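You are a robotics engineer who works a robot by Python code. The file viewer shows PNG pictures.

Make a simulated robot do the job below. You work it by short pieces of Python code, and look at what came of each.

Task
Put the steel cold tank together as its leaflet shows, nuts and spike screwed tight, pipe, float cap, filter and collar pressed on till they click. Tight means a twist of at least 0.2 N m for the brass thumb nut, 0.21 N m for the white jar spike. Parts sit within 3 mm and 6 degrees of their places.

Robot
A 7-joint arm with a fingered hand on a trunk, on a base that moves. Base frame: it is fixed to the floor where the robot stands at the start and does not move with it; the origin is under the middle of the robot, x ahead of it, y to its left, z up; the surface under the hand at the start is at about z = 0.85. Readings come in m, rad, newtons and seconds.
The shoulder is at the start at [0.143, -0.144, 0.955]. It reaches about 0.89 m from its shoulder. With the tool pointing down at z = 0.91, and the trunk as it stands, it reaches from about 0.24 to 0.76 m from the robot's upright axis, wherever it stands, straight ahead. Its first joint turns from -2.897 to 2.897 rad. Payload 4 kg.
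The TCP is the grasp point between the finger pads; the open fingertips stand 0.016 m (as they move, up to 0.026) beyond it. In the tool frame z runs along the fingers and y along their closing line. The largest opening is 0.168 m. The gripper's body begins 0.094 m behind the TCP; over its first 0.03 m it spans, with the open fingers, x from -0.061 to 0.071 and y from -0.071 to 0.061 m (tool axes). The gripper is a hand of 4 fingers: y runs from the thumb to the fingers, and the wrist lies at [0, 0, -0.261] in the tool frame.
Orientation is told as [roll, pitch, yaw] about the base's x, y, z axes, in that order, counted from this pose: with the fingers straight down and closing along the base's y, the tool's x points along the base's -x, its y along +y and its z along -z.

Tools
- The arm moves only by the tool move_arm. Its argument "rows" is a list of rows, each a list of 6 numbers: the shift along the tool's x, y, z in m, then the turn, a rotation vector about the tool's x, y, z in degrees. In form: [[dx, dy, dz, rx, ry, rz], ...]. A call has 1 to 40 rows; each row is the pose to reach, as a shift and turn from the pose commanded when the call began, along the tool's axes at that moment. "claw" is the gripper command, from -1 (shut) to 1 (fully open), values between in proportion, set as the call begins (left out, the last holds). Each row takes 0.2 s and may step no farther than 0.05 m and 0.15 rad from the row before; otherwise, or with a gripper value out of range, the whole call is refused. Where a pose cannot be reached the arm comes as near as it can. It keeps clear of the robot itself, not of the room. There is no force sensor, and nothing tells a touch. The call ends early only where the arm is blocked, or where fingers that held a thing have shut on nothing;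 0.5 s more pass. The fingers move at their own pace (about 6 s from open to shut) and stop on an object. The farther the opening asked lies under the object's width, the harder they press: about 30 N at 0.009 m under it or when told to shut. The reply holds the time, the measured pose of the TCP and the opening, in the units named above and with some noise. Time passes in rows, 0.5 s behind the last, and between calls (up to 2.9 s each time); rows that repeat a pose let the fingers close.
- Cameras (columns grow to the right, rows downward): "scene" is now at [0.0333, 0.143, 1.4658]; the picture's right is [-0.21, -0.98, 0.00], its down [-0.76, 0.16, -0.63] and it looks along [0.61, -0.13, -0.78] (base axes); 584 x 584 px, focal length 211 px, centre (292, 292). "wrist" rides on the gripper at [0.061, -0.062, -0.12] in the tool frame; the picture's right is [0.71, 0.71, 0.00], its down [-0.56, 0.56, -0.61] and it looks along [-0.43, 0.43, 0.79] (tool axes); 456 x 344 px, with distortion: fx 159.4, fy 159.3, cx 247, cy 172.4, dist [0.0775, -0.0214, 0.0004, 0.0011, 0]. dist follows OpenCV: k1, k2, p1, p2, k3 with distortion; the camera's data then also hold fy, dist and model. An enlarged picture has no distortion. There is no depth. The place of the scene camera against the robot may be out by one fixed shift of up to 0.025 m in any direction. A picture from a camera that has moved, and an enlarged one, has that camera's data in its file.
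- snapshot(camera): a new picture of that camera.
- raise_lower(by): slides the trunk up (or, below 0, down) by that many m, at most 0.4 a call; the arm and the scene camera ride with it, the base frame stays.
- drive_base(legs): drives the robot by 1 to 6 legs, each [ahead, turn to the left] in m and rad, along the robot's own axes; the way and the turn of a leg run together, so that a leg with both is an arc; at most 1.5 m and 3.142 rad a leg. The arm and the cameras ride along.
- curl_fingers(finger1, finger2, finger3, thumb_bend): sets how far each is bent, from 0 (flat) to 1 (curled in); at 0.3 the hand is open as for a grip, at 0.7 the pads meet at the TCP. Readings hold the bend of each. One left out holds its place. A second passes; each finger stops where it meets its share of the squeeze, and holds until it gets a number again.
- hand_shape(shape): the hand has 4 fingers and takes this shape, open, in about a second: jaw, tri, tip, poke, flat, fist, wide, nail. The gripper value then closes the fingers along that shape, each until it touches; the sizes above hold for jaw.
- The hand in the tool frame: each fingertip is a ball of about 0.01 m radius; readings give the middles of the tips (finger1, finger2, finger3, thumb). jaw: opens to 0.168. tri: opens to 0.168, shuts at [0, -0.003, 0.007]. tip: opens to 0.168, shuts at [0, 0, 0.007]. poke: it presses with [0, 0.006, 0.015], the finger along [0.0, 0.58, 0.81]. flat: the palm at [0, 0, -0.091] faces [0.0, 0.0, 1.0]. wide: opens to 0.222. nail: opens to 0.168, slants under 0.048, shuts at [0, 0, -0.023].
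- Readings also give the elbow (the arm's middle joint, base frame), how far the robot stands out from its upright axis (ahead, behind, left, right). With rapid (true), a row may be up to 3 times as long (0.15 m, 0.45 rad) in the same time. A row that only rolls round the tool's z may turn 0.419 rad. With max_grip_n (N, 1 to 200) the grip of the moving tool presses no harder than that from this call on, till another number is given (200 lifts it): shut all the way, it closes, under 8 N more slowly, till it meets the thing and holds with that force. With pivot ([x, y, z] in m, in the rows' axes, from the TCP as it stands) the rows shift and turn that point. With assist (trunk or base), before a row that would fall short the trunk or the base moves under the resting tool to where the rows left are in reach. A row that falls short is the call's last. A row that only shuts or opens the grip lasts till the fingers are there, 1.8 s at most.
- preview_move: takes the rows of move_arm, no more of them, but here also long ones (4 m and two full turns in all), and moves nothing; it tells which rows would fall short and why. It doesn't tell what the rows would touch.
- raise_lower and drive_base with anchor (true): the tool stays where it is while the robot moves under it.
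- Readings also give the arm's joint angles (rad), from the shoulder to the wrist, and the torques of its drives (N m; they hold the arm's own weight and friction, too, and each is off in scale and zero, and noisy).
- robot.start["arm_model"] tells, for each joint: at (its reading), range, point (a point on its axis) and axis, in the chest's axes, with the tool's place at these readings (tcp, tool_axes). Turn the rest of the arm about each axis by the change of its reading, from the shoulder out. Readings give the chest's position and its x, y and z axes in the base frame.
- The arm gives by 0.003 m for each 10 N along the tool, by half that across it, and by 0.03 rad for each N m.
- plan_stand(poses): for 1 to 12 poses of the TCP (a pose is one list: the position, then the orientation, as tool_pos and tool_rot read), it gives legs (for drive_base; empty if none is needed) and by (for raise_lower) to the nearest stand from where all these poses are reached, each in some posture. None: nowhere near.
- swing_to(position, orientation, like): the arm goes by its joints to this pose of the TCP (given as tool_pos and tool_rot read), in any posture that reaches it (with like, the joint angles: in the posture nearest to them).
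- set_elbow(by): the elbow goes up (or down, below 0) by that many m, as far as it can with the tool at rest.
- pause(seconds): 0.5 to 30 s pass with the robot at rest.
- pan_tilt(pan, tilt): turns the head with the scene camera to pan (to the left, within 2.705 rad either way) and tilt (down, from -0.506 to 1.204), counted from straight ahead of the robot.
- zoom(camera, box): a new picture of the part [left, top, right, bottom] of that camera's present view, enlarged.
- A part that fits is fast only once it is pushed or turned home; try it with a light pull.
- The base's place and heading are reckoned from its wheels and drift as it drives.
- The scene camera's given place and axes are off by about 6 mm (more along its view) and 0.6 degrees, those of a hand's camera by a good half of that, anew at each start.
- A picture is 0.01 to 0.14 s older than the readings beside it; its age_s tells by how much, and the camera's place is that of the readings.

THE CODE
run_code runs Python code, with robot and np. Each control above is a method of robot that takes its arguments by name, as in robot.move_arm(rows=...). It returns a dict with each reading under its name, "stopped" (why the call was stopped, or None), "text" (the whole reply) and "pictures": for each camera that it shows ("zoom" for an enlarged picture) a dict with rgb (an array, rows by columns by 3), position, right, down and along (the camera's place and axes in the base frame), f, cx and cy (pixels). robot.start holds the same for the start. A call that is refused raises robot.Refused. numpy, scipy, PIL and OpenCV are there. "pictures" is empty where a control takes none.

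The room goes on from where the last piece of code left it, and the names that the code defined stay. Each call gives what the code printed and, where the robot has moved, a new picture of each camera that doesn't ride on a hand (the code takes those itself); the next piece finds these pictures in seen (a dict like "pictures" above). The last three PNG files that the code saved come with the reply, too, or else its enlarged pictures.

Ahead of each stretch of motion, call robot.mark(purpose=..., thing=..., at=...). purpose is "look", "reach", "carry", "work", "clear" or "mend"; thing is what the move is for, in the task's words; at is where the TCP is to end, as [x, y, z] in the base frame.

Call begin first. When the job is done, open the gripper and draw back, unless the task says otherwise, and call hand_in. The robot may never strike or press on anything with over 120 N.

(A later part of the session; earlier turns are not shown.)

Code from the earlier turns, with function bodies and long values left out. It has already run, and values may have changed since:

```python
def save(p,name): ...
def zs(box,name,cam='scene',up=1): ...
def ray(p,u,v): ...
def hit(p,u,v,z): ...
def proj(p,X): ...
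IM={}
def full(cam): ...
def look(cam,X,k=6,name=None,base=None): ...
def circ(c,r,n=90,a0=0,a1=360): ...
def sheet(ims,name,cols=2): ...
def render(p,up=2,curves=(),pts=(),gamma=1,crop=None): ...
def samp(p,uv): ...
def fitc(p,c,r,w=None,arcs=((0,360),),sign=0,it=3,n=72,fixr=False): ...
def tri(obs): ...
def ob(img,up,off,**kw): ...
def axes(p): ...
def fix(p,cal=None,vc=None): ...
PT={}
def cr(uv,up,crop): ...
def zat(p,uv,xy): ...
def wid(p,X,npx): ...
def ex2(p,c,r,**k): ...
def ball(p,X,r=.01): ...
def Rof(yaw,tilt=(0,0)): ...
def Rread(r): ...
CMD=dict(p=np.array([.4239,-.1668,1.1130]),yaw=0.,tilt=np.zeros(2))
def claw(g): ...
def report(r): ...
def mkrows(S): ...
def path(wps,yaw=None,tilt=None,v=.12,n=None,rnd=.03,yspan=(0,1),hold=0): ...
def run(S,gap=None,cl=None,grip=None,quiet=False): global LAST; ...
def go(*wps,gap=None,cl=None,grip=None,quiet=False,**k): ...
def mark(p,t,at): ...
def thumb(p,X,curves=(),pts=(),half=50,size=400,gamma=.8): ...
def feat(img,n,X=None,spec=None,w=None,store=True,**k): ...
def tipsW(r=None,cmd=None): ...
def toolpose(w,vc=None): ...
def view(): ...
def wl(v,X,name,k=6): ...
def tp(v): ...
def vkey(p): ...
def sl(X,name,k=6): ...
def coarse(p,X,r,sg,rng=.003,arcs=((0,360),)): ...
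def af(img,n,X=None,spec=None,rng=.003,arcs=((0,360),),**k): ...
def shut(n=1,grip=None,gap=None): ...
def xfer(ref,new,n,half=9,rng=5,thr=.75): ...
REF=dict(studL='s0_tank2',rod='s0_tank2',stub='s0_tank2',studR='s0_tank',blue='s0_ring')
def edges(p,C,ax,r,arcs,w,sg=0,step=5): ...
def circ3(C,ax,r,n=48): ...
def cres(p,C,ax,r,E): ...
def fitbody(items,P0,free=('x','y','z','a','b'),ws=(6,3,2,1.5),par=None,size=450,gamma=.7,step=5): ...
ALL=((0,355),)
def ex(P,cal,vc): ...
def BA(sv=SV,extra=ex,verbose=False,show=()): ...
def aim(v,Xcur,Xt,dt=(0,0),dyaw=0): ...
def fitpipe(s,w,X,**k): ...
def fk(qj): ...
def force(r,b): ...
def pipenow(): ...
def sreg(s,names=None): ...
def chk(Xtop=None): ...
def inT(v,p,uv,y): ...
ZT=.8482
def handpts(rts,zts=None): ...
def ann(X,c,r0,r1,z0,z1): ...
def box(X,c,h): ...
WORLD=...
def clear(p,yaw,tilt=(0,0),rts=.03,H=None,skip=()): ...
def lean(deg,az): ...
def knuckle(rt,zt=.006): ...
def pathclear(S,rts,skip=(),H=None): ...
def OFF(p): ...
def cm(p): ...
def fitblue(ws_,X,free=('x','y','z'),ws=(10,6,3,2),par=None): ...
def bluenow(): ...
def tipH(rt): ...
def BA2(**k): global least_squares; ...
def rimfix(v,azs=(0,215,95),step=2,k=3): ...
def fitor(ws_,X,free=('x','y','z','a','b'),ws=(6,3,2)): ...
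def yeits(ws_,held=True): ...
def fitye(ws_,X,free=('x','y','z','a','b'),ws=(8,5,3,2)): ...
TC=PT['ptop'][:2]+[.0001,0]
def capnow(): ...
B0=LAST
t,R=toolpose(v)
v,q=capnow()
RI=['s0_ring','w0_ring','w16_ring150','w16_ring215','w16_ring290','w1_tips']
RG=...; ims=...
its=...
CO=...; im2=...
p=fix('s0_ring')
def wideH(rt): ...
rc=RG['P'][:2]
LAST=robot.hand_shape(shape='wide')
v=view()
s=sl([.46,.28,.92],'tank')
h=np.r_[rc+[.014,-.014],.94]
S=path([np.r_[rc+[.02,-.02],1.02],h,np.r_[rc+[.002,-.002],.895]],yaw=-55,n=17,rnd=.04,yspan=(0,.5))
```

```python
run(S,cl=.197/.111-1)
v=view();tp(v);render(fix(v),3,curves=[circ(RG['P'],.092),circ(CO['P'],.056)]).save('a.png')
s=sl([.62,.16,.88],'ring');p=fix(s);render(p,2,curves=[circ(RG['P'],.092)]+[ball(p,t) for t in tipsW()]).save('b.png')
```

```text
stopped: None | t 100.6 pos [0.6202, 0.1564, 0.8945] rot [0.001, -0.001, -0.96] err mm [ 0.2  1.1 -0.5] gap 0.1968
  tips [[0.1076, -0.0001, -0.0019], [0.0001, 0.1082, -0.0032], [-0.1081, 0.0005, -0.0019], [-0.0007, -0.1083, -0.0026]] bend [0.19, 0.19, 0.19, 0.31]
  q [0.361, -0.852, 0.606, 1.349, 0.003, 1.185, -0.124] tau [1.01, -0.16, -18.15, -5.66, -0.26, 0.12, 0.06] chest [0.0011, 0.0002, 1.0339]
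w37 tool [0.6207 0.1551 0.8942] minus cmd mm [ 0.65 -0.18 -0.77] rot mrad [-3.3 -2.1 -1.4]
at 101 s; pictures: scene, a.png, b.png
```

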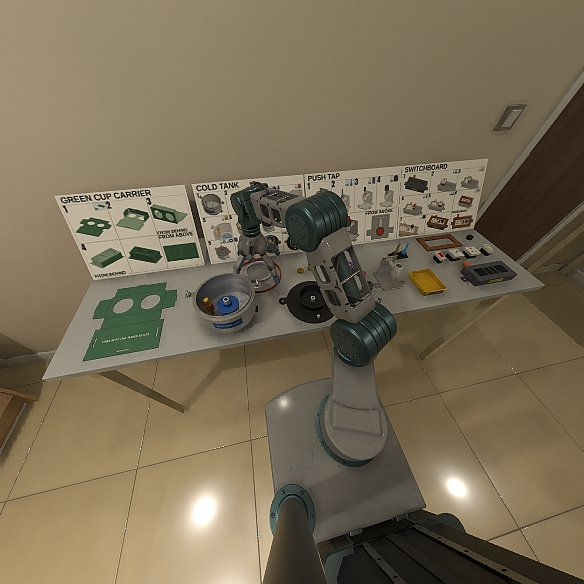

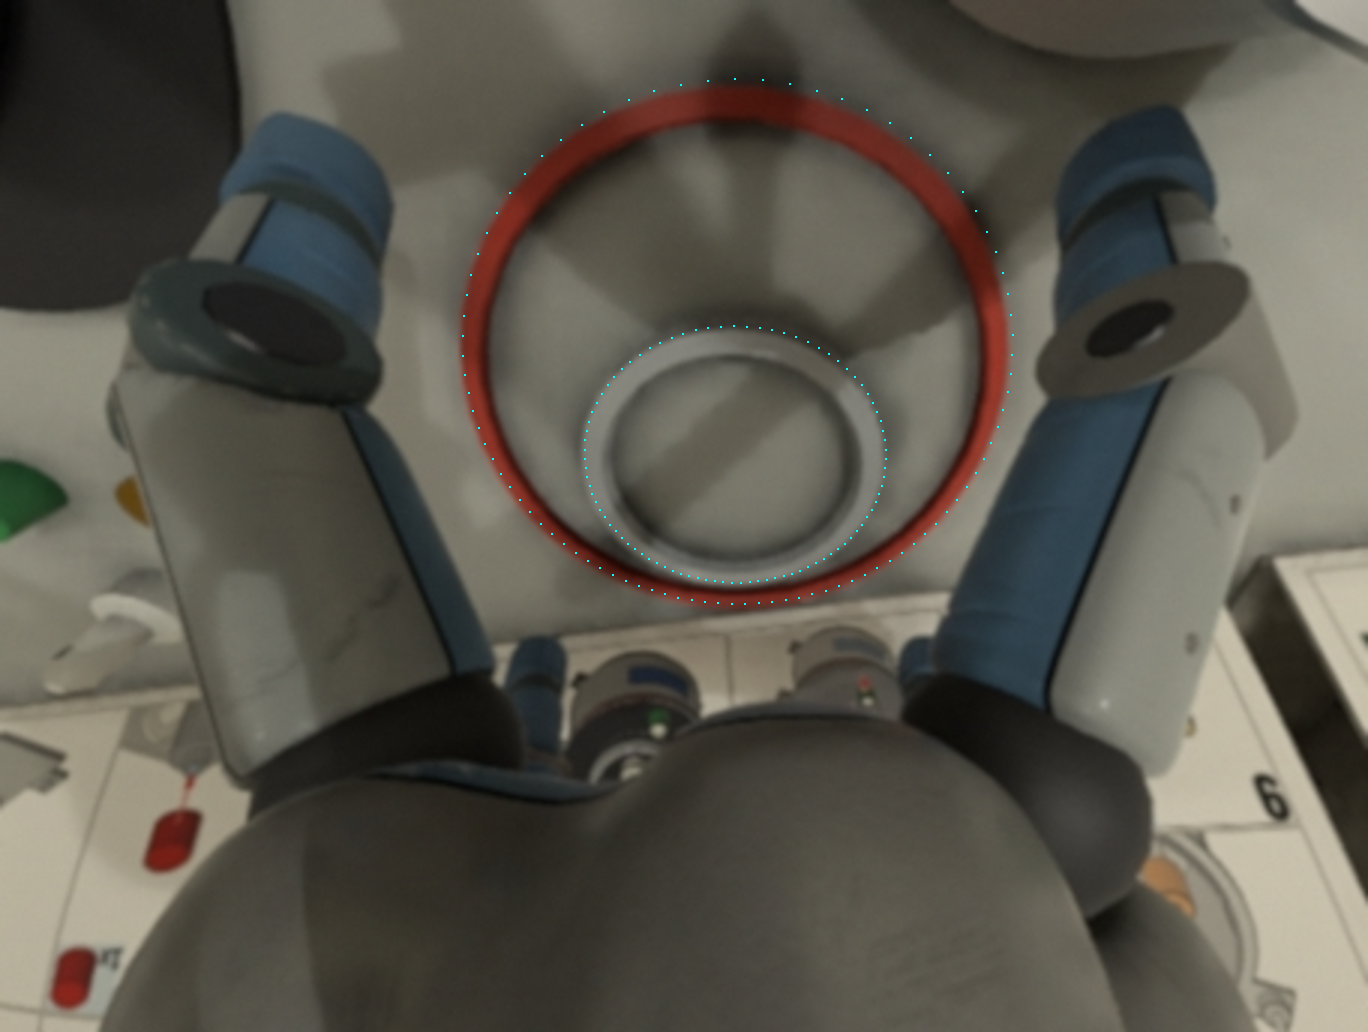

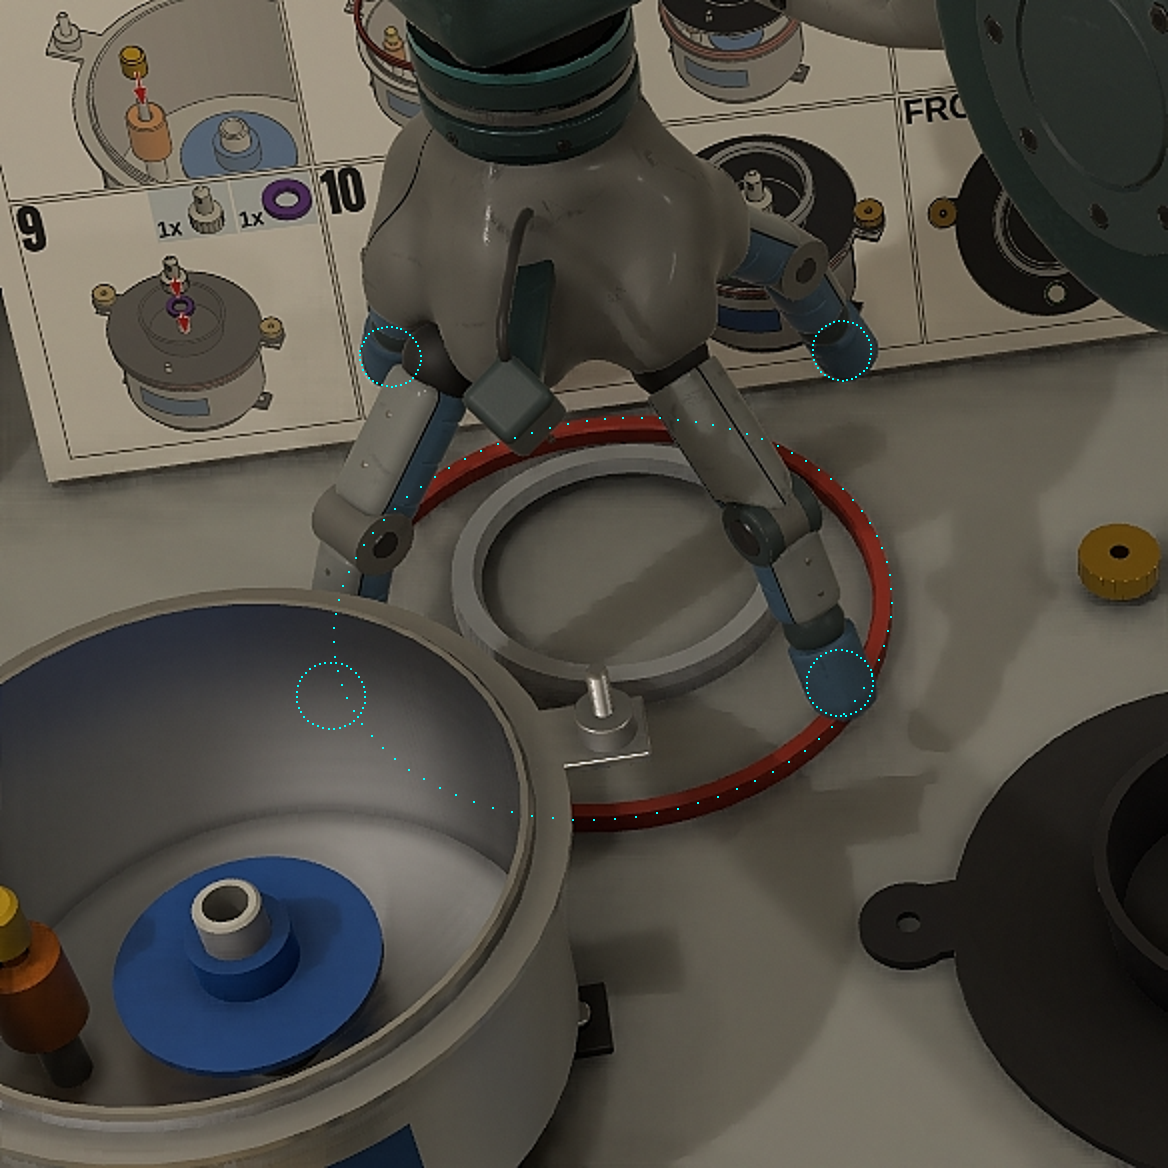

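```python
def ringfit(v,X,free=('x','y','z'),ws=(8,5,3,2),extra=[]):
    az0=225+CMD['yaw'];its=[]
    for a in (25,-25,85,-85,180):
        i=wl(v,X+.089*np.array([np.cos(np.radians(a+az0)),np.sin(np.radians(a+az0)),0]),'ring%d'%a,3.5)
        its+=[(i,0,.09206,((5,355),),0)]
    return fitbody(its+extra,X,free=free,ws=ws,step=2,size=400)
q,ims=ringfit(v,RG['P']);t,R=toolpose(v)
g=aim(v,t,q['P']+[0,0,.003]);print(g);B0=LAST
go(g+[0,0,.018],g,n=6);force(LAST,B0)
v=view();t,R=tp(v);q,ims=ringfit(v,t-[0,0,.003]);print(q['P']-t)
if np.linalg.norm((q['P']-t)[:2])<.0015:
    shut(grip=10);force(LAST,B0)
    v=view();t,R=tp(v);q,ims=ringfit(v,t-[0,0,.003],free=('x','y','z','a','b'));print(q['P']-t)
render(fix(v),3).save('a.png')
s=sl([.62,.16,.88],'ring');p=fix(s);render(p,2).save('b.png')
```

```text
fit {'x': (0.61902, 2e-05), 'y': (0.15582, 2e-05), 'z': (0.85686, 3e-05)} med 0.19 n [30, 30, 38, 38, 61]
[0.6184 0.156  0.8606]
stopped: None | t 102.1 pos [0.6178, 0.1575, 0.8605] rot [0.001, -0.001, -0.96] err mm [-0.6  1.5 -0.1] gap 0.1968
  tips [[0.1076, -0.0001, -0.0019], [0.0001, 0.1082, -0.0032], [-0.1081, 0.0005, -0.0019], [-0.0007, -0.1083, -0.0026]] bend [0.19, 0.19, 0.19, 0.31]
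  q [0.374, -0.869, 0.649, 1.401, 0.002, 1.091, -0.117] tau [0.77, -0.4, -18.79, -5.18, -0.17, 0.08, 0.07] chest [0.001, 0.0003, 1.0339]
  force by the hand N [ 0.1 -0.1 -0. ] twist 0.01
w38 tool [0.6201 0.1568 0.8593] minus cmd mm [ 1.68  0.77 -1.28] rot mrad [-3.  -2.4  1.1]
fit {'x': (0.62059, 2e-05), 'y': (0.15733, 3e-05), 'z': (0.85668, 3e-05)} med 0.28 n [27, 25, 36, 14, 53]
[ 0.0005  0.0006 -0.0027]
stopped: None | t 103.7 pos [0.6166, 0.1577, 0.8618] rot [0.003, 0.001, -0.959] err mm [-1.8  1.7  1.2] gap 0.182
  tips [[0.0979, 0.0011, 0.0041], [-0.0003, 0.0991, 0.0032], [-0.0989, -0.0002, 0.0034], [0.0001, -0.0983, 0.0034]] bend [0.27, 0.26, 0.26, 0.31]
  q [0.372, -0.866, 0.646, 1.398, -0.005, 1.094, -0.113] tau [1.68, 0.16, -15.85, -4.48, -0.02, 0.01, 0.11] chest [0.0006, 0.0002, 1.0339]
  force by the hand N [ 0.9 -0.8 -5.1] twist 0.05
w39 tool [0.6194 0.1576 0.8619] minus cmd mm [1.03 1.6  1.27] rot mrad [ 1.3 -1.3 -1.1]
fit {'x': (0.62014, 3e-05), 'y': (0.15648, 8e-05), 'z': (0.85842, 8e-05), 'a': (-0.01051, 0.00132), 'b': (-0.03208, 0.00113)} med 0.62 n [23, 17, 21, 13, 28]
[ 0.0007 -0.0011 -0.0035]
at 104 s; pictures: scene, a.png, b.png
```

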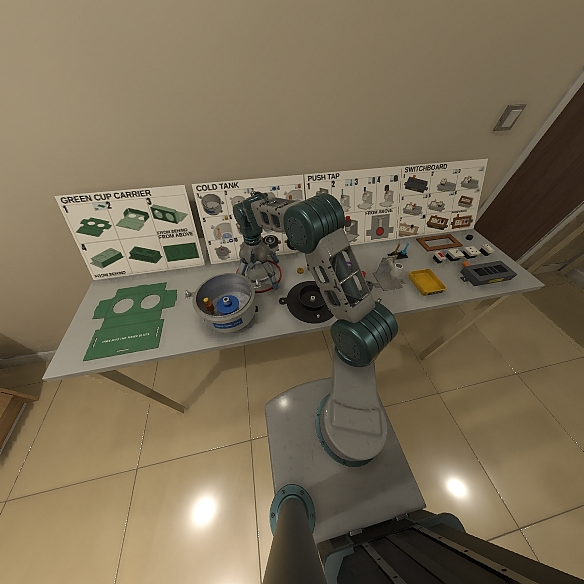

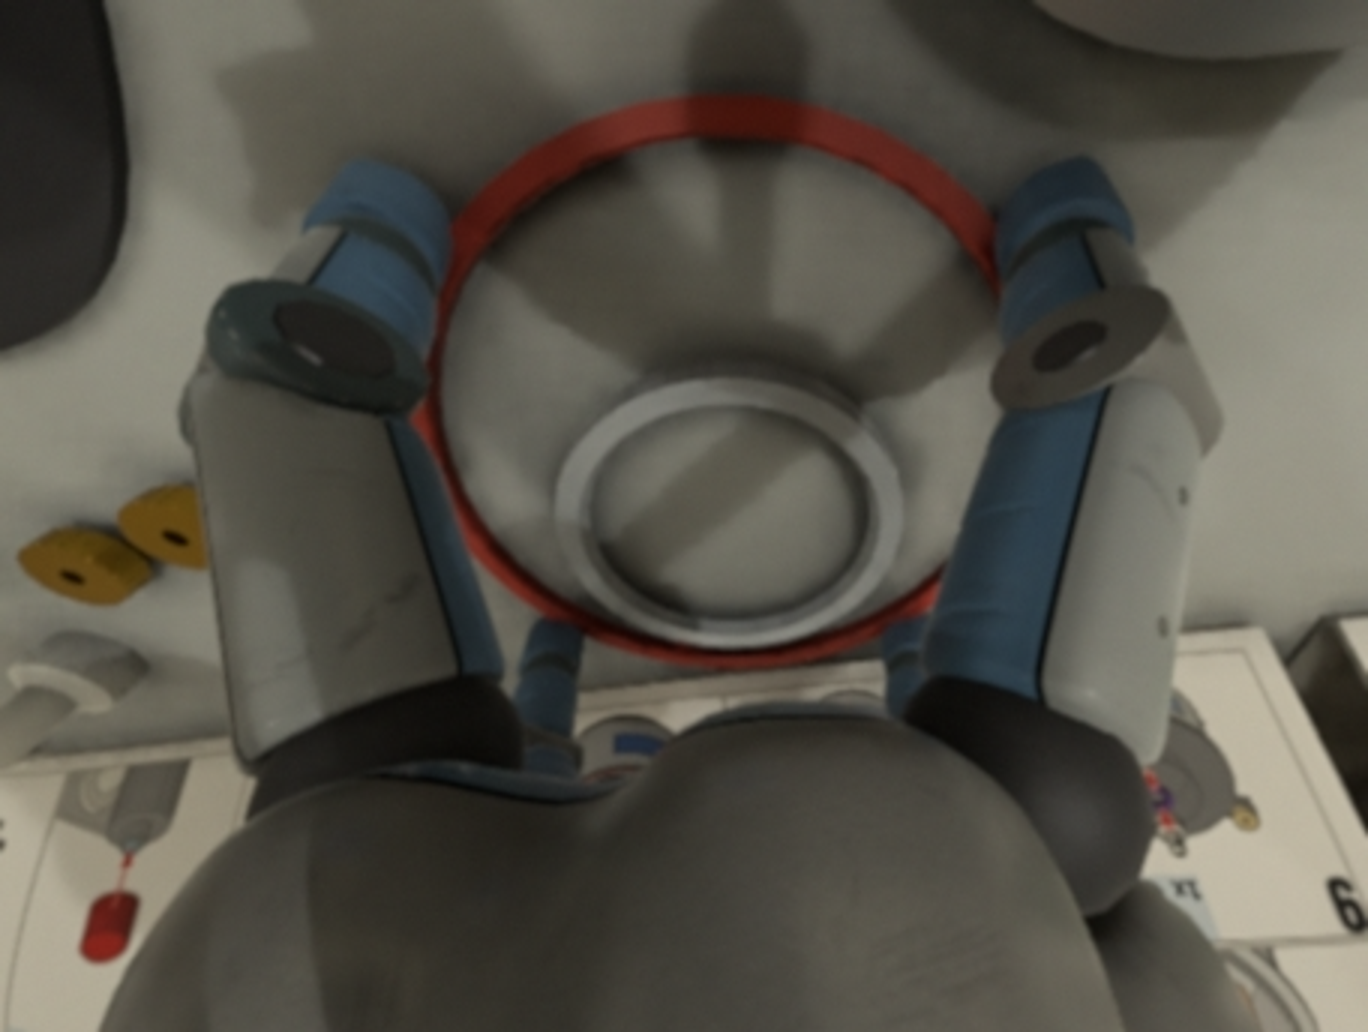

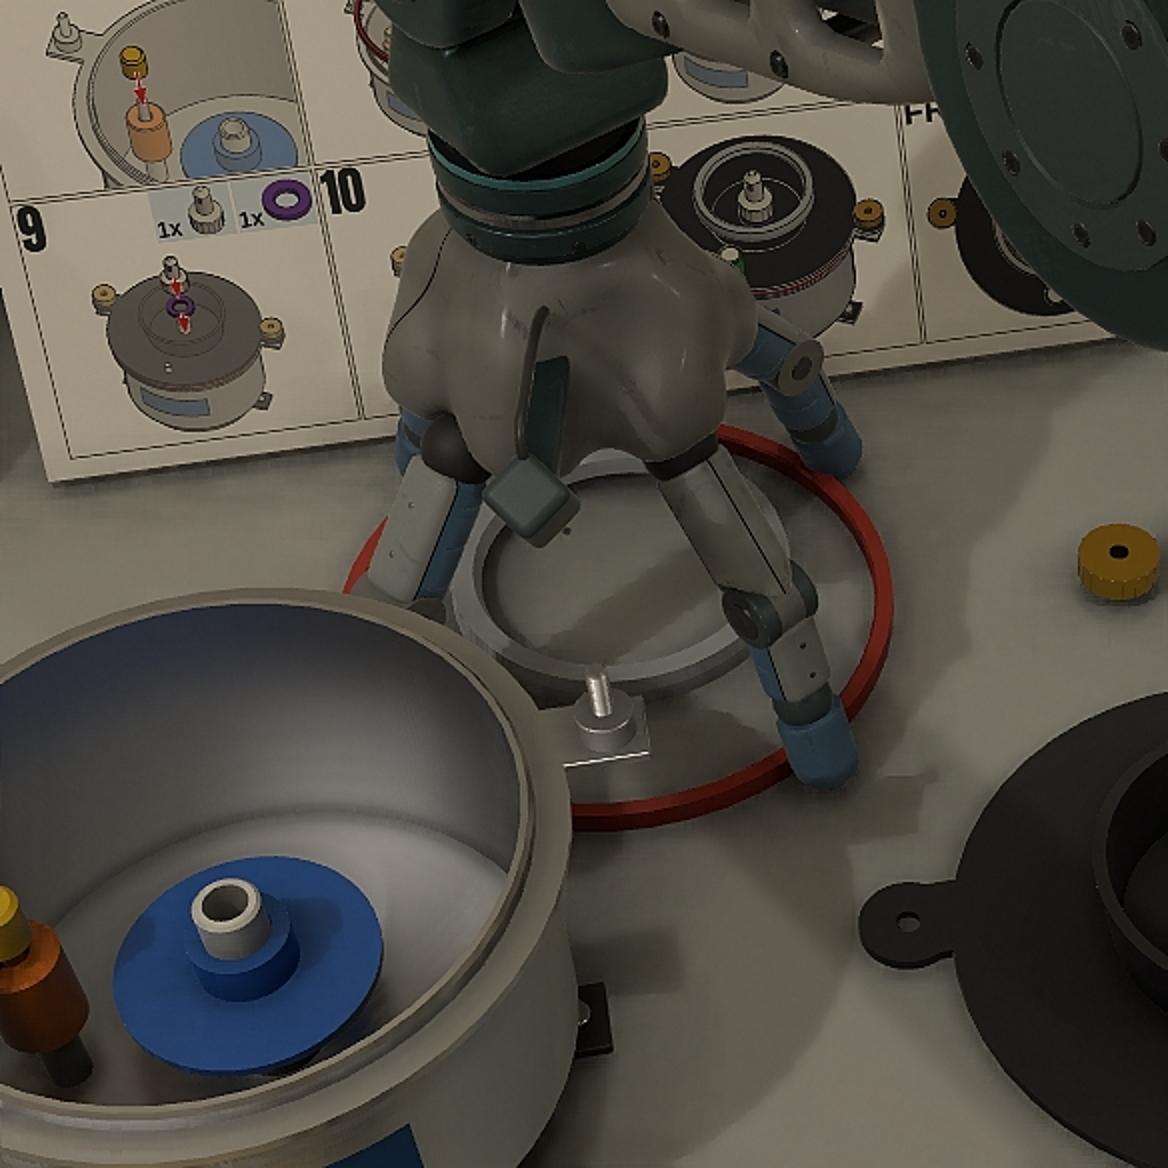

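```python
mark('carry','red gasket ring',[*TC,.967])
go(CMD['p']+[.001,-.001,.028],n=5)
v=view();t,R=tp(v);q,ims=ringfit(v,t-[0,0,.005],free=('x','y','z','a','b'));print(q['P']-t)
render(fix(v),3).save('a.png')
```

```text
stopped: None | t 105.1 pos [0.6185, 0.1559, 0.8882] rot [-0.001, -0.003, -0.96] err mm [-0.9  0.9 -0.4] gap 0.1817
  tips [[0.0979, 0.0011, 0.0041], [-0.0003, 0.0991, 0.0032], [-0.0989, -0.0002, 0.0034], [0.0001, -0.0984, 0.0044]] bend [0.27, 0.26, 0.26, 0.31]
  q [0.358, -0.846, 0.607, 1.368, 0.003, 1.164, -0.124] tau [0.63, -0.28, -18.76, -5.61, -0.11, 0.16, 0.05] chest [0.001, 0.0003, 1.0339]
w40 tool [0.6209 0.1546 0.8862] minus cmd mm [ 1.55 -0.37 -2.4 ] rot mrad [ 1.5 -1.7 -2.2]
fit {'x': (0.62172, 3e-05), 'y': (0.1537, 6e-05), 'z': (0.88014, 7e-05), 'a': (-0.00119, 0.00105), 'b': (0.00189, 0.00087)} med 0.24 n [20, 18, 21, 12, 47]
[ 0.0008 -0.0009 -0.0061]
at 105 s; pictures: scene, a.png
```

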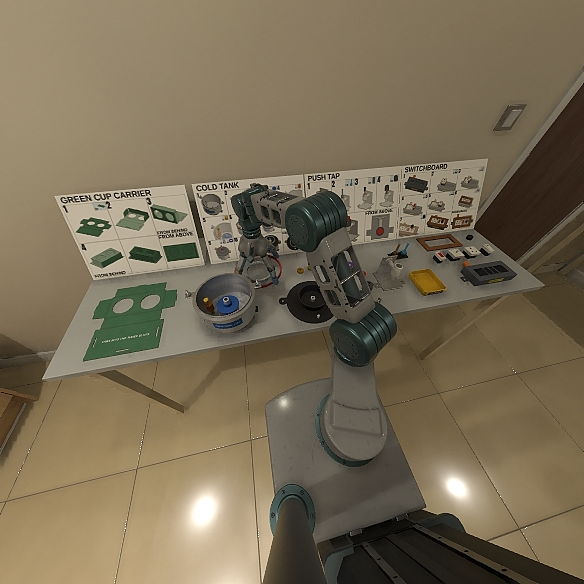

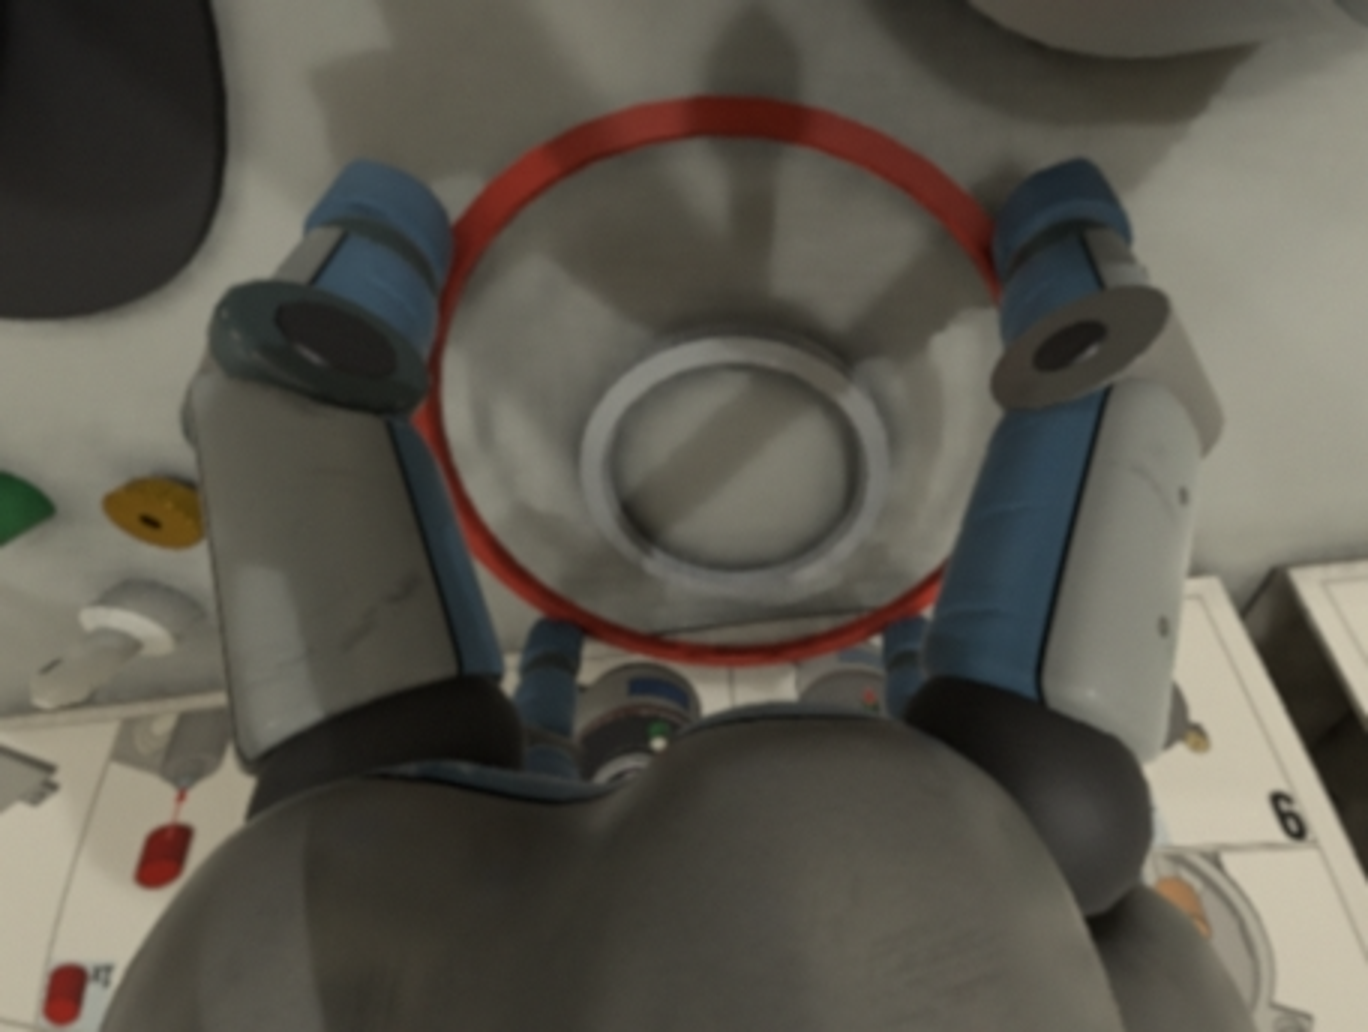

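```python
inh=R.T@(q['P']-t);g=np.r_[TC-[.0008,-.0009],.987]
S=path([CMD['p']+[.014,-.012,.06],CMD['p']+[.014,-.012,.135],[*g[:2],1.02],g],n=17,rnd=.035)
print(pathclear(S,0,H=wideH(.099)),min(min(f(circ(s[:3]-[0,0,.014],.092)).min() for f in WORLD.values()) for s in S))
run(S)
v=view();tp(v);render(fix(v),3,pts=proj(fix(v),[PT[n] for n in ['ptop','studL','studR']])).save('a.png')
s=sl([.46,.27,.95],'tank');render(IM[s],2).save('b.png')
```

```text
((0.0164, 'wall', 'd2'), 16) 0.012274036389683041
stopped: None | t 109.0 pos [0.4537, 0.27, 0.9864] rot [-0.001, -0.003, -0.96] err mm [-1.7  0.3 -0.6] gap 0.1812
  tips [[0.0979, 0.0011, 0.0041], [-0.0003, 0.0991, 0.0032], [-0.0989, -0.0002, 0.0034], [0.0001, -0.0984, 0.0044]] bend [0.27, 0.26, 0.26, 0.31]
  q [0.216, -1.14, 0.241, 1.569, 0.007, 1.332, 0.307] tau [0.76, -0.17, -14.05, -5.78, -0.23, 0.09, 0.1] chest [0.0005, -0.0005, 1.0344]
w41 tool [0.4556 0.2697 0.9867] minus cmd mm [ 0.13  0.03 -0.26] rot mrad [-1.3 -2.5 -0.4]
at 109 s; pictures: scene, a.png, b.png
```

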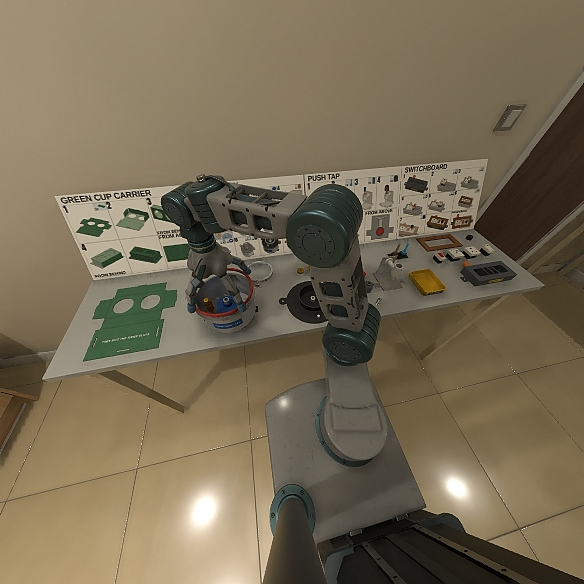

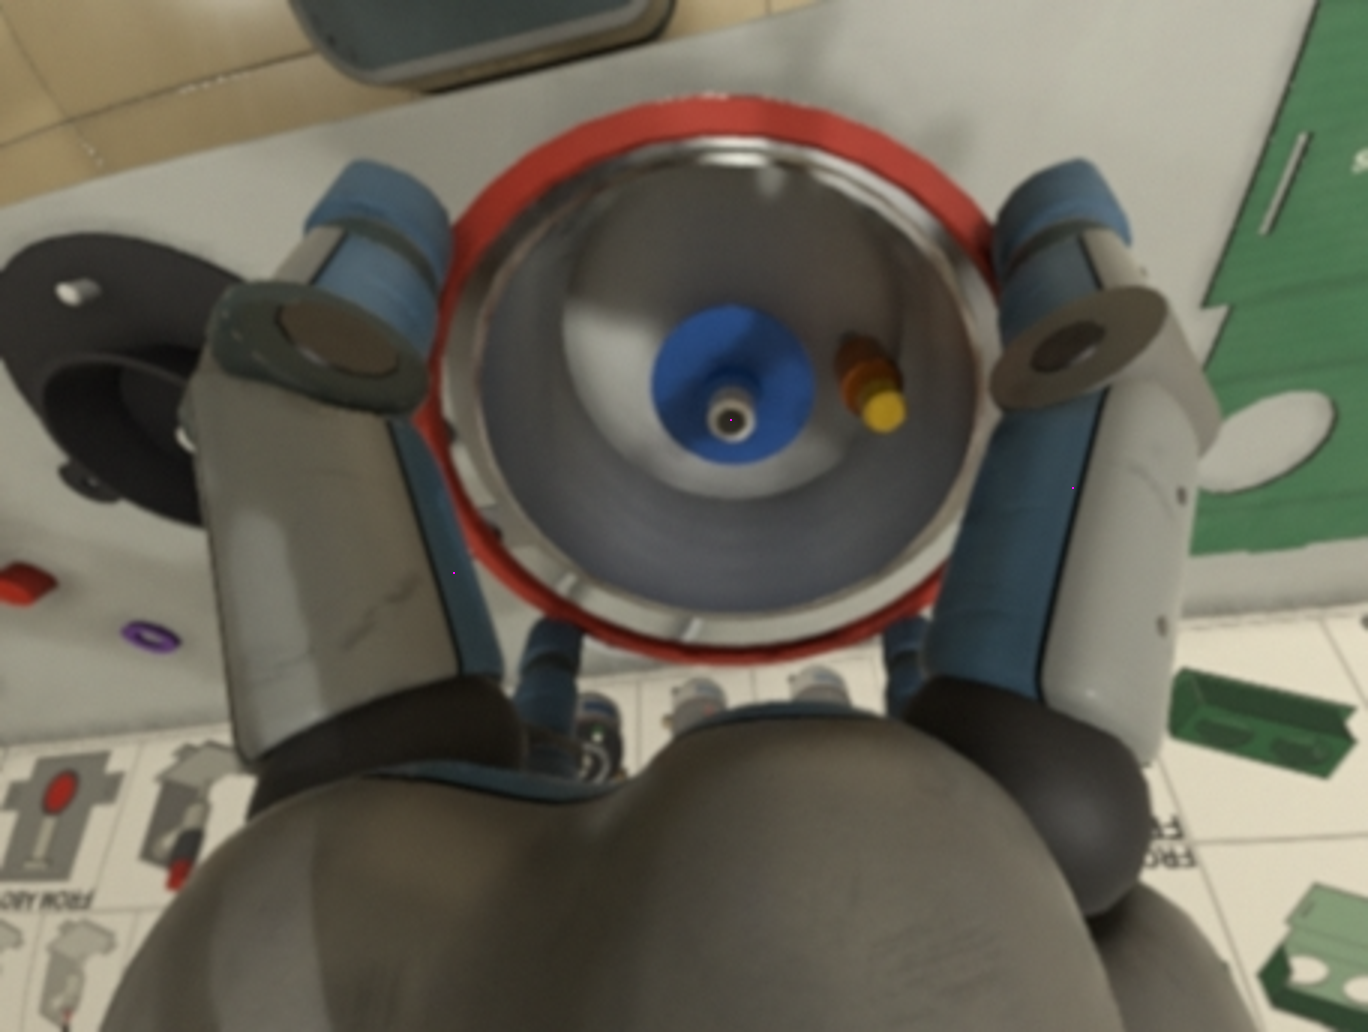

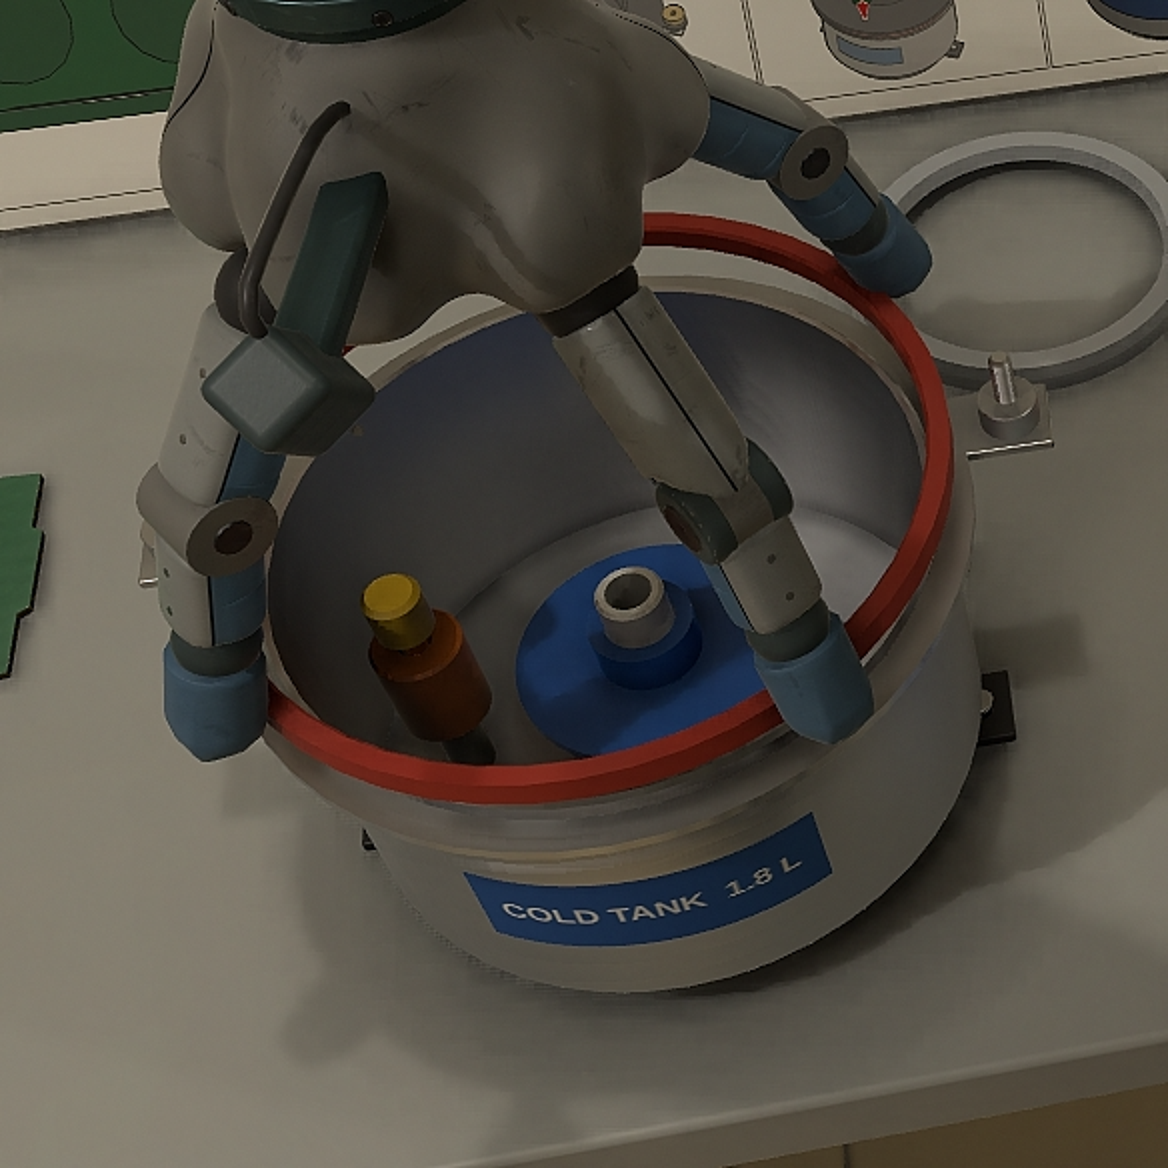

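```python
FL,imf=fitbody([(i,0,'r',((60,300),),0) for i in ['s0_tank2','w6_rimA','w6_rimB','w6_rimC']]+[('w5_studR',0,'r',ALL,0)],np.r_[TC,.9535],free=('z','r'),par=dict(r=.0948),ws=(5,3,2),step=2)
ims=[af(wl(v,PT['ptop'],'ptop'),'ptop'),af(s,'ptop')];xfer(REF['studR'],s,'studR');sreg(s);sreg(v);tp(v);rimfix(v,(80,260,350));t,R=toolpose(v)
q,im2=ringfit(v,t+R@inh,free=('x','y','z','a','b'),extra=[(s,0,.09206,((95,170),),0),(s,0,.08605,((-30,30),(70,85)),0),(s,-.0067,.09206,((-30,30),),0)]);print(q['P']-t,q['P'][:2]-TC)
sheet([imf[0],im2[-1]],'a.png')
```

```text
fit {'z': (0.95351, 4e-05), 'r': (0.09372, 3e-05)} med 0.25 n [111, 20, 21, 28, 14]
  coarse [ 0.8 -0.4] w41_ptop ptop shift mm [0.03 0.07] r 6.1 e 0.04
  coarse [ 0.5 -0. ] s41_tank ptop shift mm [-0.23 -0.02] r 6.1 e 0.08
xfer studR [0.73 0.27] 0.78
w41 tool [0.4549 0.2701 0.9864] minus cmd mm [-0.54  0.35 -0.63] rot mrad [-1.2 -2.2 -0.4]
fit {'x': (0.45625, 5e-05), 'y': (0.26882, 2e-05), 'z': (0.95948, 4e-05)} med 0.14 n [67, 65, 81]
w41 tool [0.4549 0.2701 0.9863] minus cmd mm [-0.56  0.35 -0.67] rot mrad [-1.2 -2.2 -0.4]
fit {'x': (0.45569, 2e-05), 'y': (0.26911, 5e-05), 'z': (0.97992, 4e-05), 'a': (-0.00328, 0.00045), 'b': (0.00657, 0.0009)} med 0.35 n [21, 19, 22, 11, 47, 30, 33, 26]
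[ 0.0008 -0.001  -0.0064] [-0.0005  0.0003]
at 109 s; pictures: a.png
```

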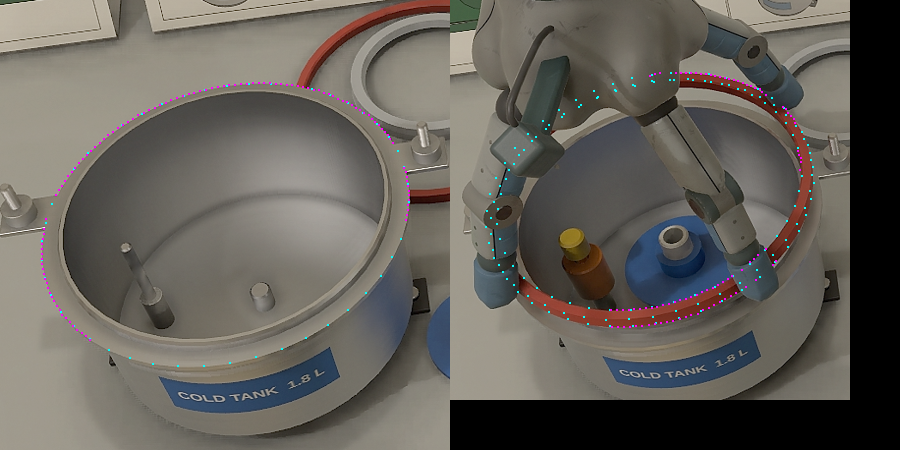

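```python
inh=R.T@(q['P']-t);dt=np.array([q['b'],-q['a']])*.7
g=aim(v,q['P'],[*TC,.9535+.0072],dt);B0=LAST
go(g+[0,0,.012],g,n=6,tilt=dt,rnd=.004,yspan=(0,.4));force(LAST,B0)
v=view();af(wl(v,PT['ptop'],'ptop'),'ptop');sreg(v);rimfix(v,(80,260,350));t,R=toolpose(v)
q,im2=ringfit(v,t+R@inh,free=('x','y','z','a','b'));print(q['P']-t,q['P'][:2]-TC)
s=sl([.46,.27,.95],'tank');render(IM[s],2).save('b.png');render(fix(v),3).save('a.png')
```

```text
stopped: None | t 110.8 pos [0.4558, 0.2705, 0.9678] rot [-0.001, -0.001, -0.96] err mm [-0.2  1.1  0. ] gap 0.1817
  tips [[0.0979, 0.0011, 0.0041], [-0.0003, 0.0991, 0.0032], [-0.0989, -0.0002, 0.0034], [0.0001, -0.0984, 0.0044]] bend [0.27, 0.26, 0.26, 0.31]
  q [0.229, -1.15, 0.26, 1.609, 0.002, 1.271, 0.309] tau [1.06, -0.2, -13.97, -5.6, -0.23, 0.08, 0.11] chest [0.0004, -0.0005, 1.0344]
  force by the hand N [ 0.1 -0.  -0.4] twist 0.01
  coarse [ 0.8 -0.3] w42_ptop ptop shift mm [-0.08  0.03] r 6.12 e 0.06
fit {'x': (0.45595, 5e-05), 'y': (0.26885, 3e-05), 'z': (0.95992, 4e-05)} med 0.14 n [49, 57, 67]
w42 tool [0.4562 0.27   0.9674] minus cmd mm [ 0.21  0.62 -0.43] rot mrad [-5.2 -2.6  0.7]
fit {'x': (0.45705, 3e-05), 'y': (0.2691, 6e-05), 'z': (0.96148, 7e-05), 'a': (0.00245, 0.001), 'b': (0.00209, 0.00087)} med 0.23 n [22, 20, 20, 12, 49]
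[ 0.0009 -0.0009 -0.0059] [0.0008 0.0003]
at 111 s; pictures: scene, b.png, a.png
```

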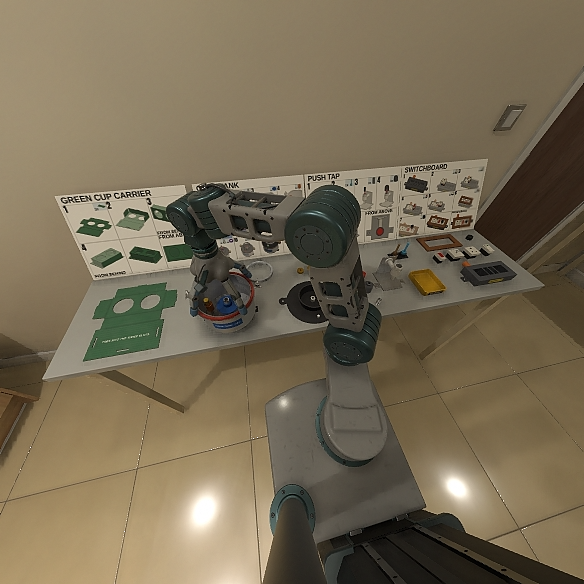

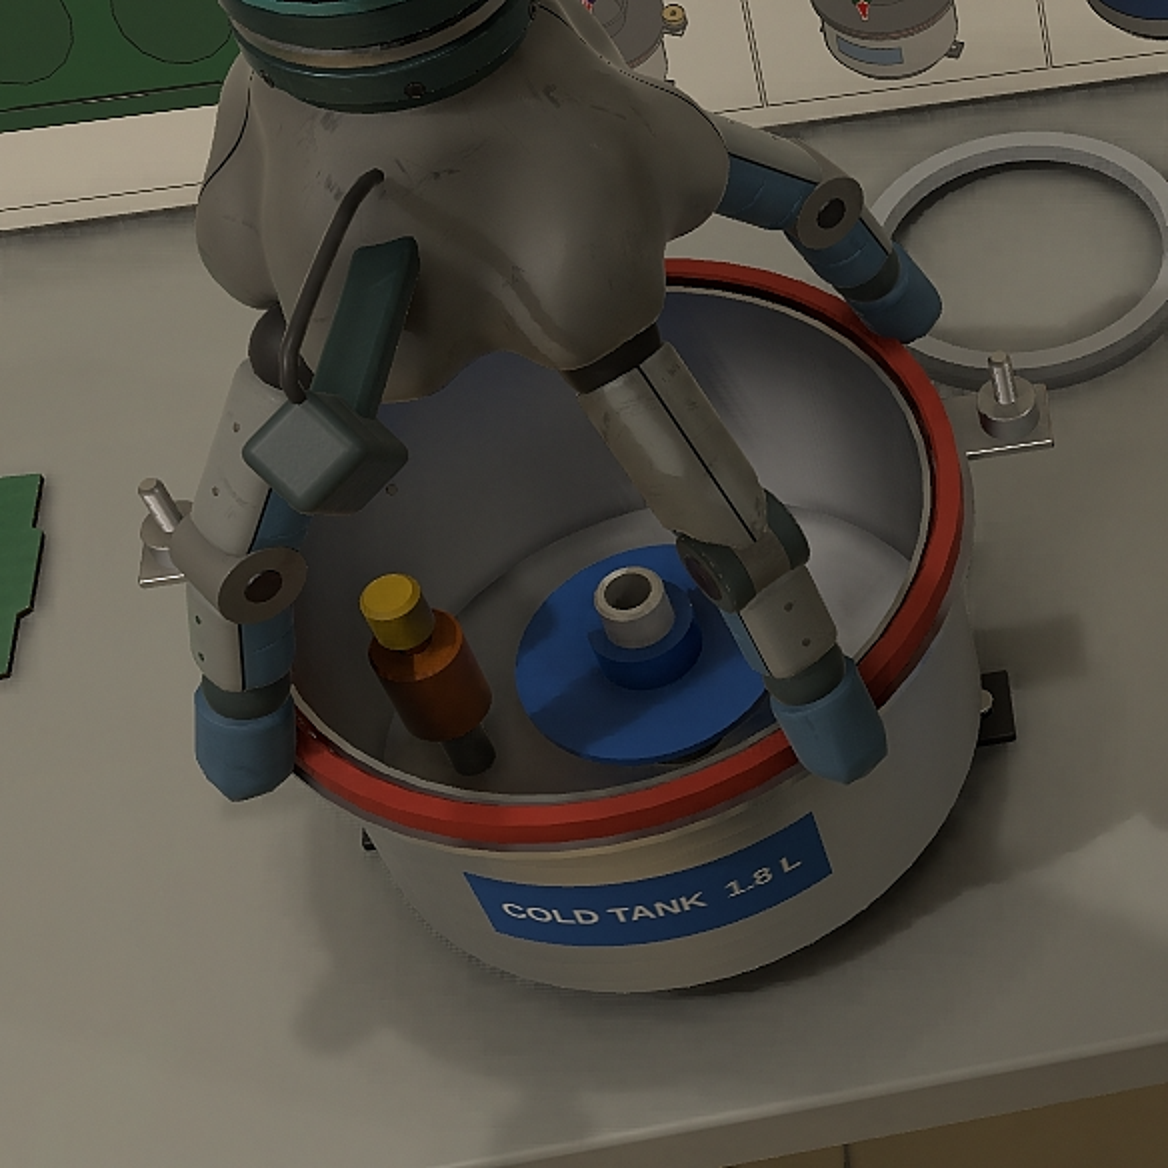

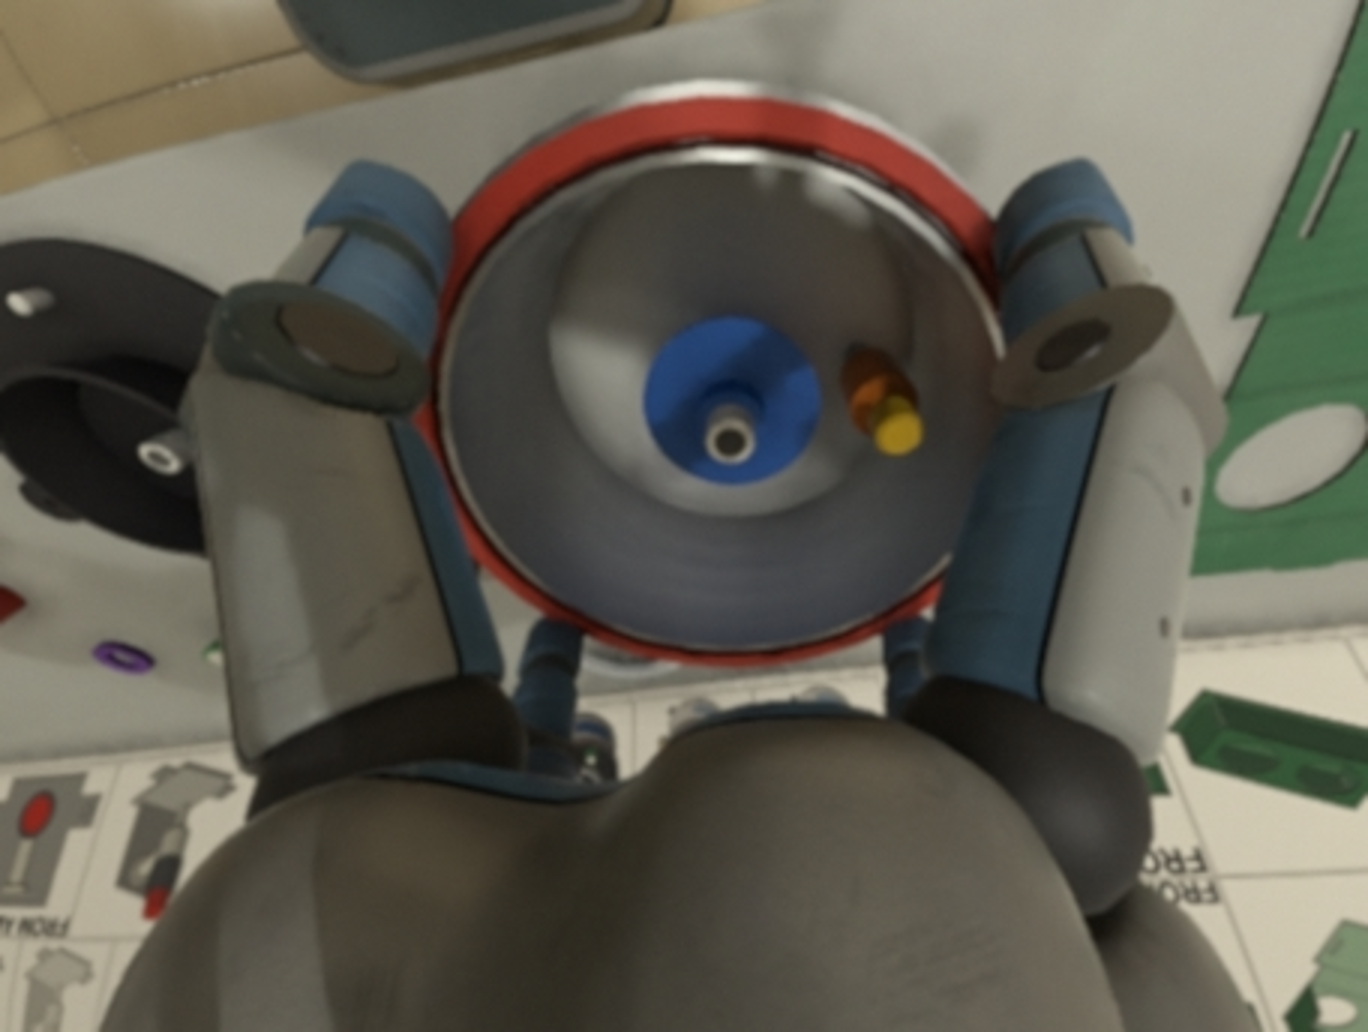

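```python
mark('clear','red gasket ring',CMD['p']+[0,0,.05])
run(path([CMD['p']+[-.0004,0,-.0003]],n=2,hold=2),cl=.2/.111-1,quiet=True)
go(CMD['p']+[0,0,.048],CMD['p']+[0,-.03,.055],tilt=(0,0),yaw=-49,n=6,yspan=(.55,1),quiet=True)
LAST=robot.hand_shape(shape='jaw')
v=view();s=sl([.45,-.02,.86],'lid');af(s,'lstub');af(s,'nutA');af(s,'green');sreg(s)
its=[]
for i in [s,'w0_lid']:its+=[(i,0,.0049,ALL,1),(i,'hc','rc',((-70,70),),-1),(i,'hc','ri',((110,250),),1),(i,'hp','rp',((130,230),),1),(i,'hb','rp',((-50,50),),1),(i,'hf','ri',((140,220),),-1)]
LID,ims=fitbody(its,PT['lstub'],free=('x','y','z','hc','rc','ri','hp','rp','hb','hf'),par=dict(hc=.0165,rc=.0525,ri=.049,hp=-.016,rp=.094,hb=-.0205,hf=-.016),ws=(7,5,3,2),step=3,size=700,gamma=.5)
sheet(ims,'a.png')
render(IM[sl([.46,.27,.95],'tank')],2).save('b.png')
print(PT['earL'],PT['earR'],PT['studL'],PT['studR'])
```

```text
coarse [ 0.2 -0.3] s43_lid lstub shift mm [-0.01  0.19] r 4.89 e 0.09
  coarse [0. 0.] s43_lid nutA shift mm [ 0.21 -0.14] r 3.18 e 0.1
  coarse [-3.   1.3] s43_lid green shift mm [0.14 0.67] r 9.02 e 0.73
fit {'x': (0.45123, 4e-05), 'y': (-0.02091, 3e-05), 'z': (0.86975, 7e-05), 'hc': (0.01391, 0.0002), 'rc': (0.05298, 9e-05), 'ri': (0.04875, 0.00014), 'hp': (-0.01591, 0.00025), 'rp': (0.09455, 0.00015), 'hb': (-0.02058, 0.00035), 'hf': (-0.0244, 0.00025)} med 0.22 n [119, 45, 40, 25, 33, 26, 119, 47, 47, 31, 29, 27]
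[0.4709 0.0851 0.8533] [ 0.4712 -0.1266  0.853 ] [0.476  0.3746 0.9777] [0.4763 0.1631 0.9777]
at 115 s; pictures: scene, a.png, b.png
```

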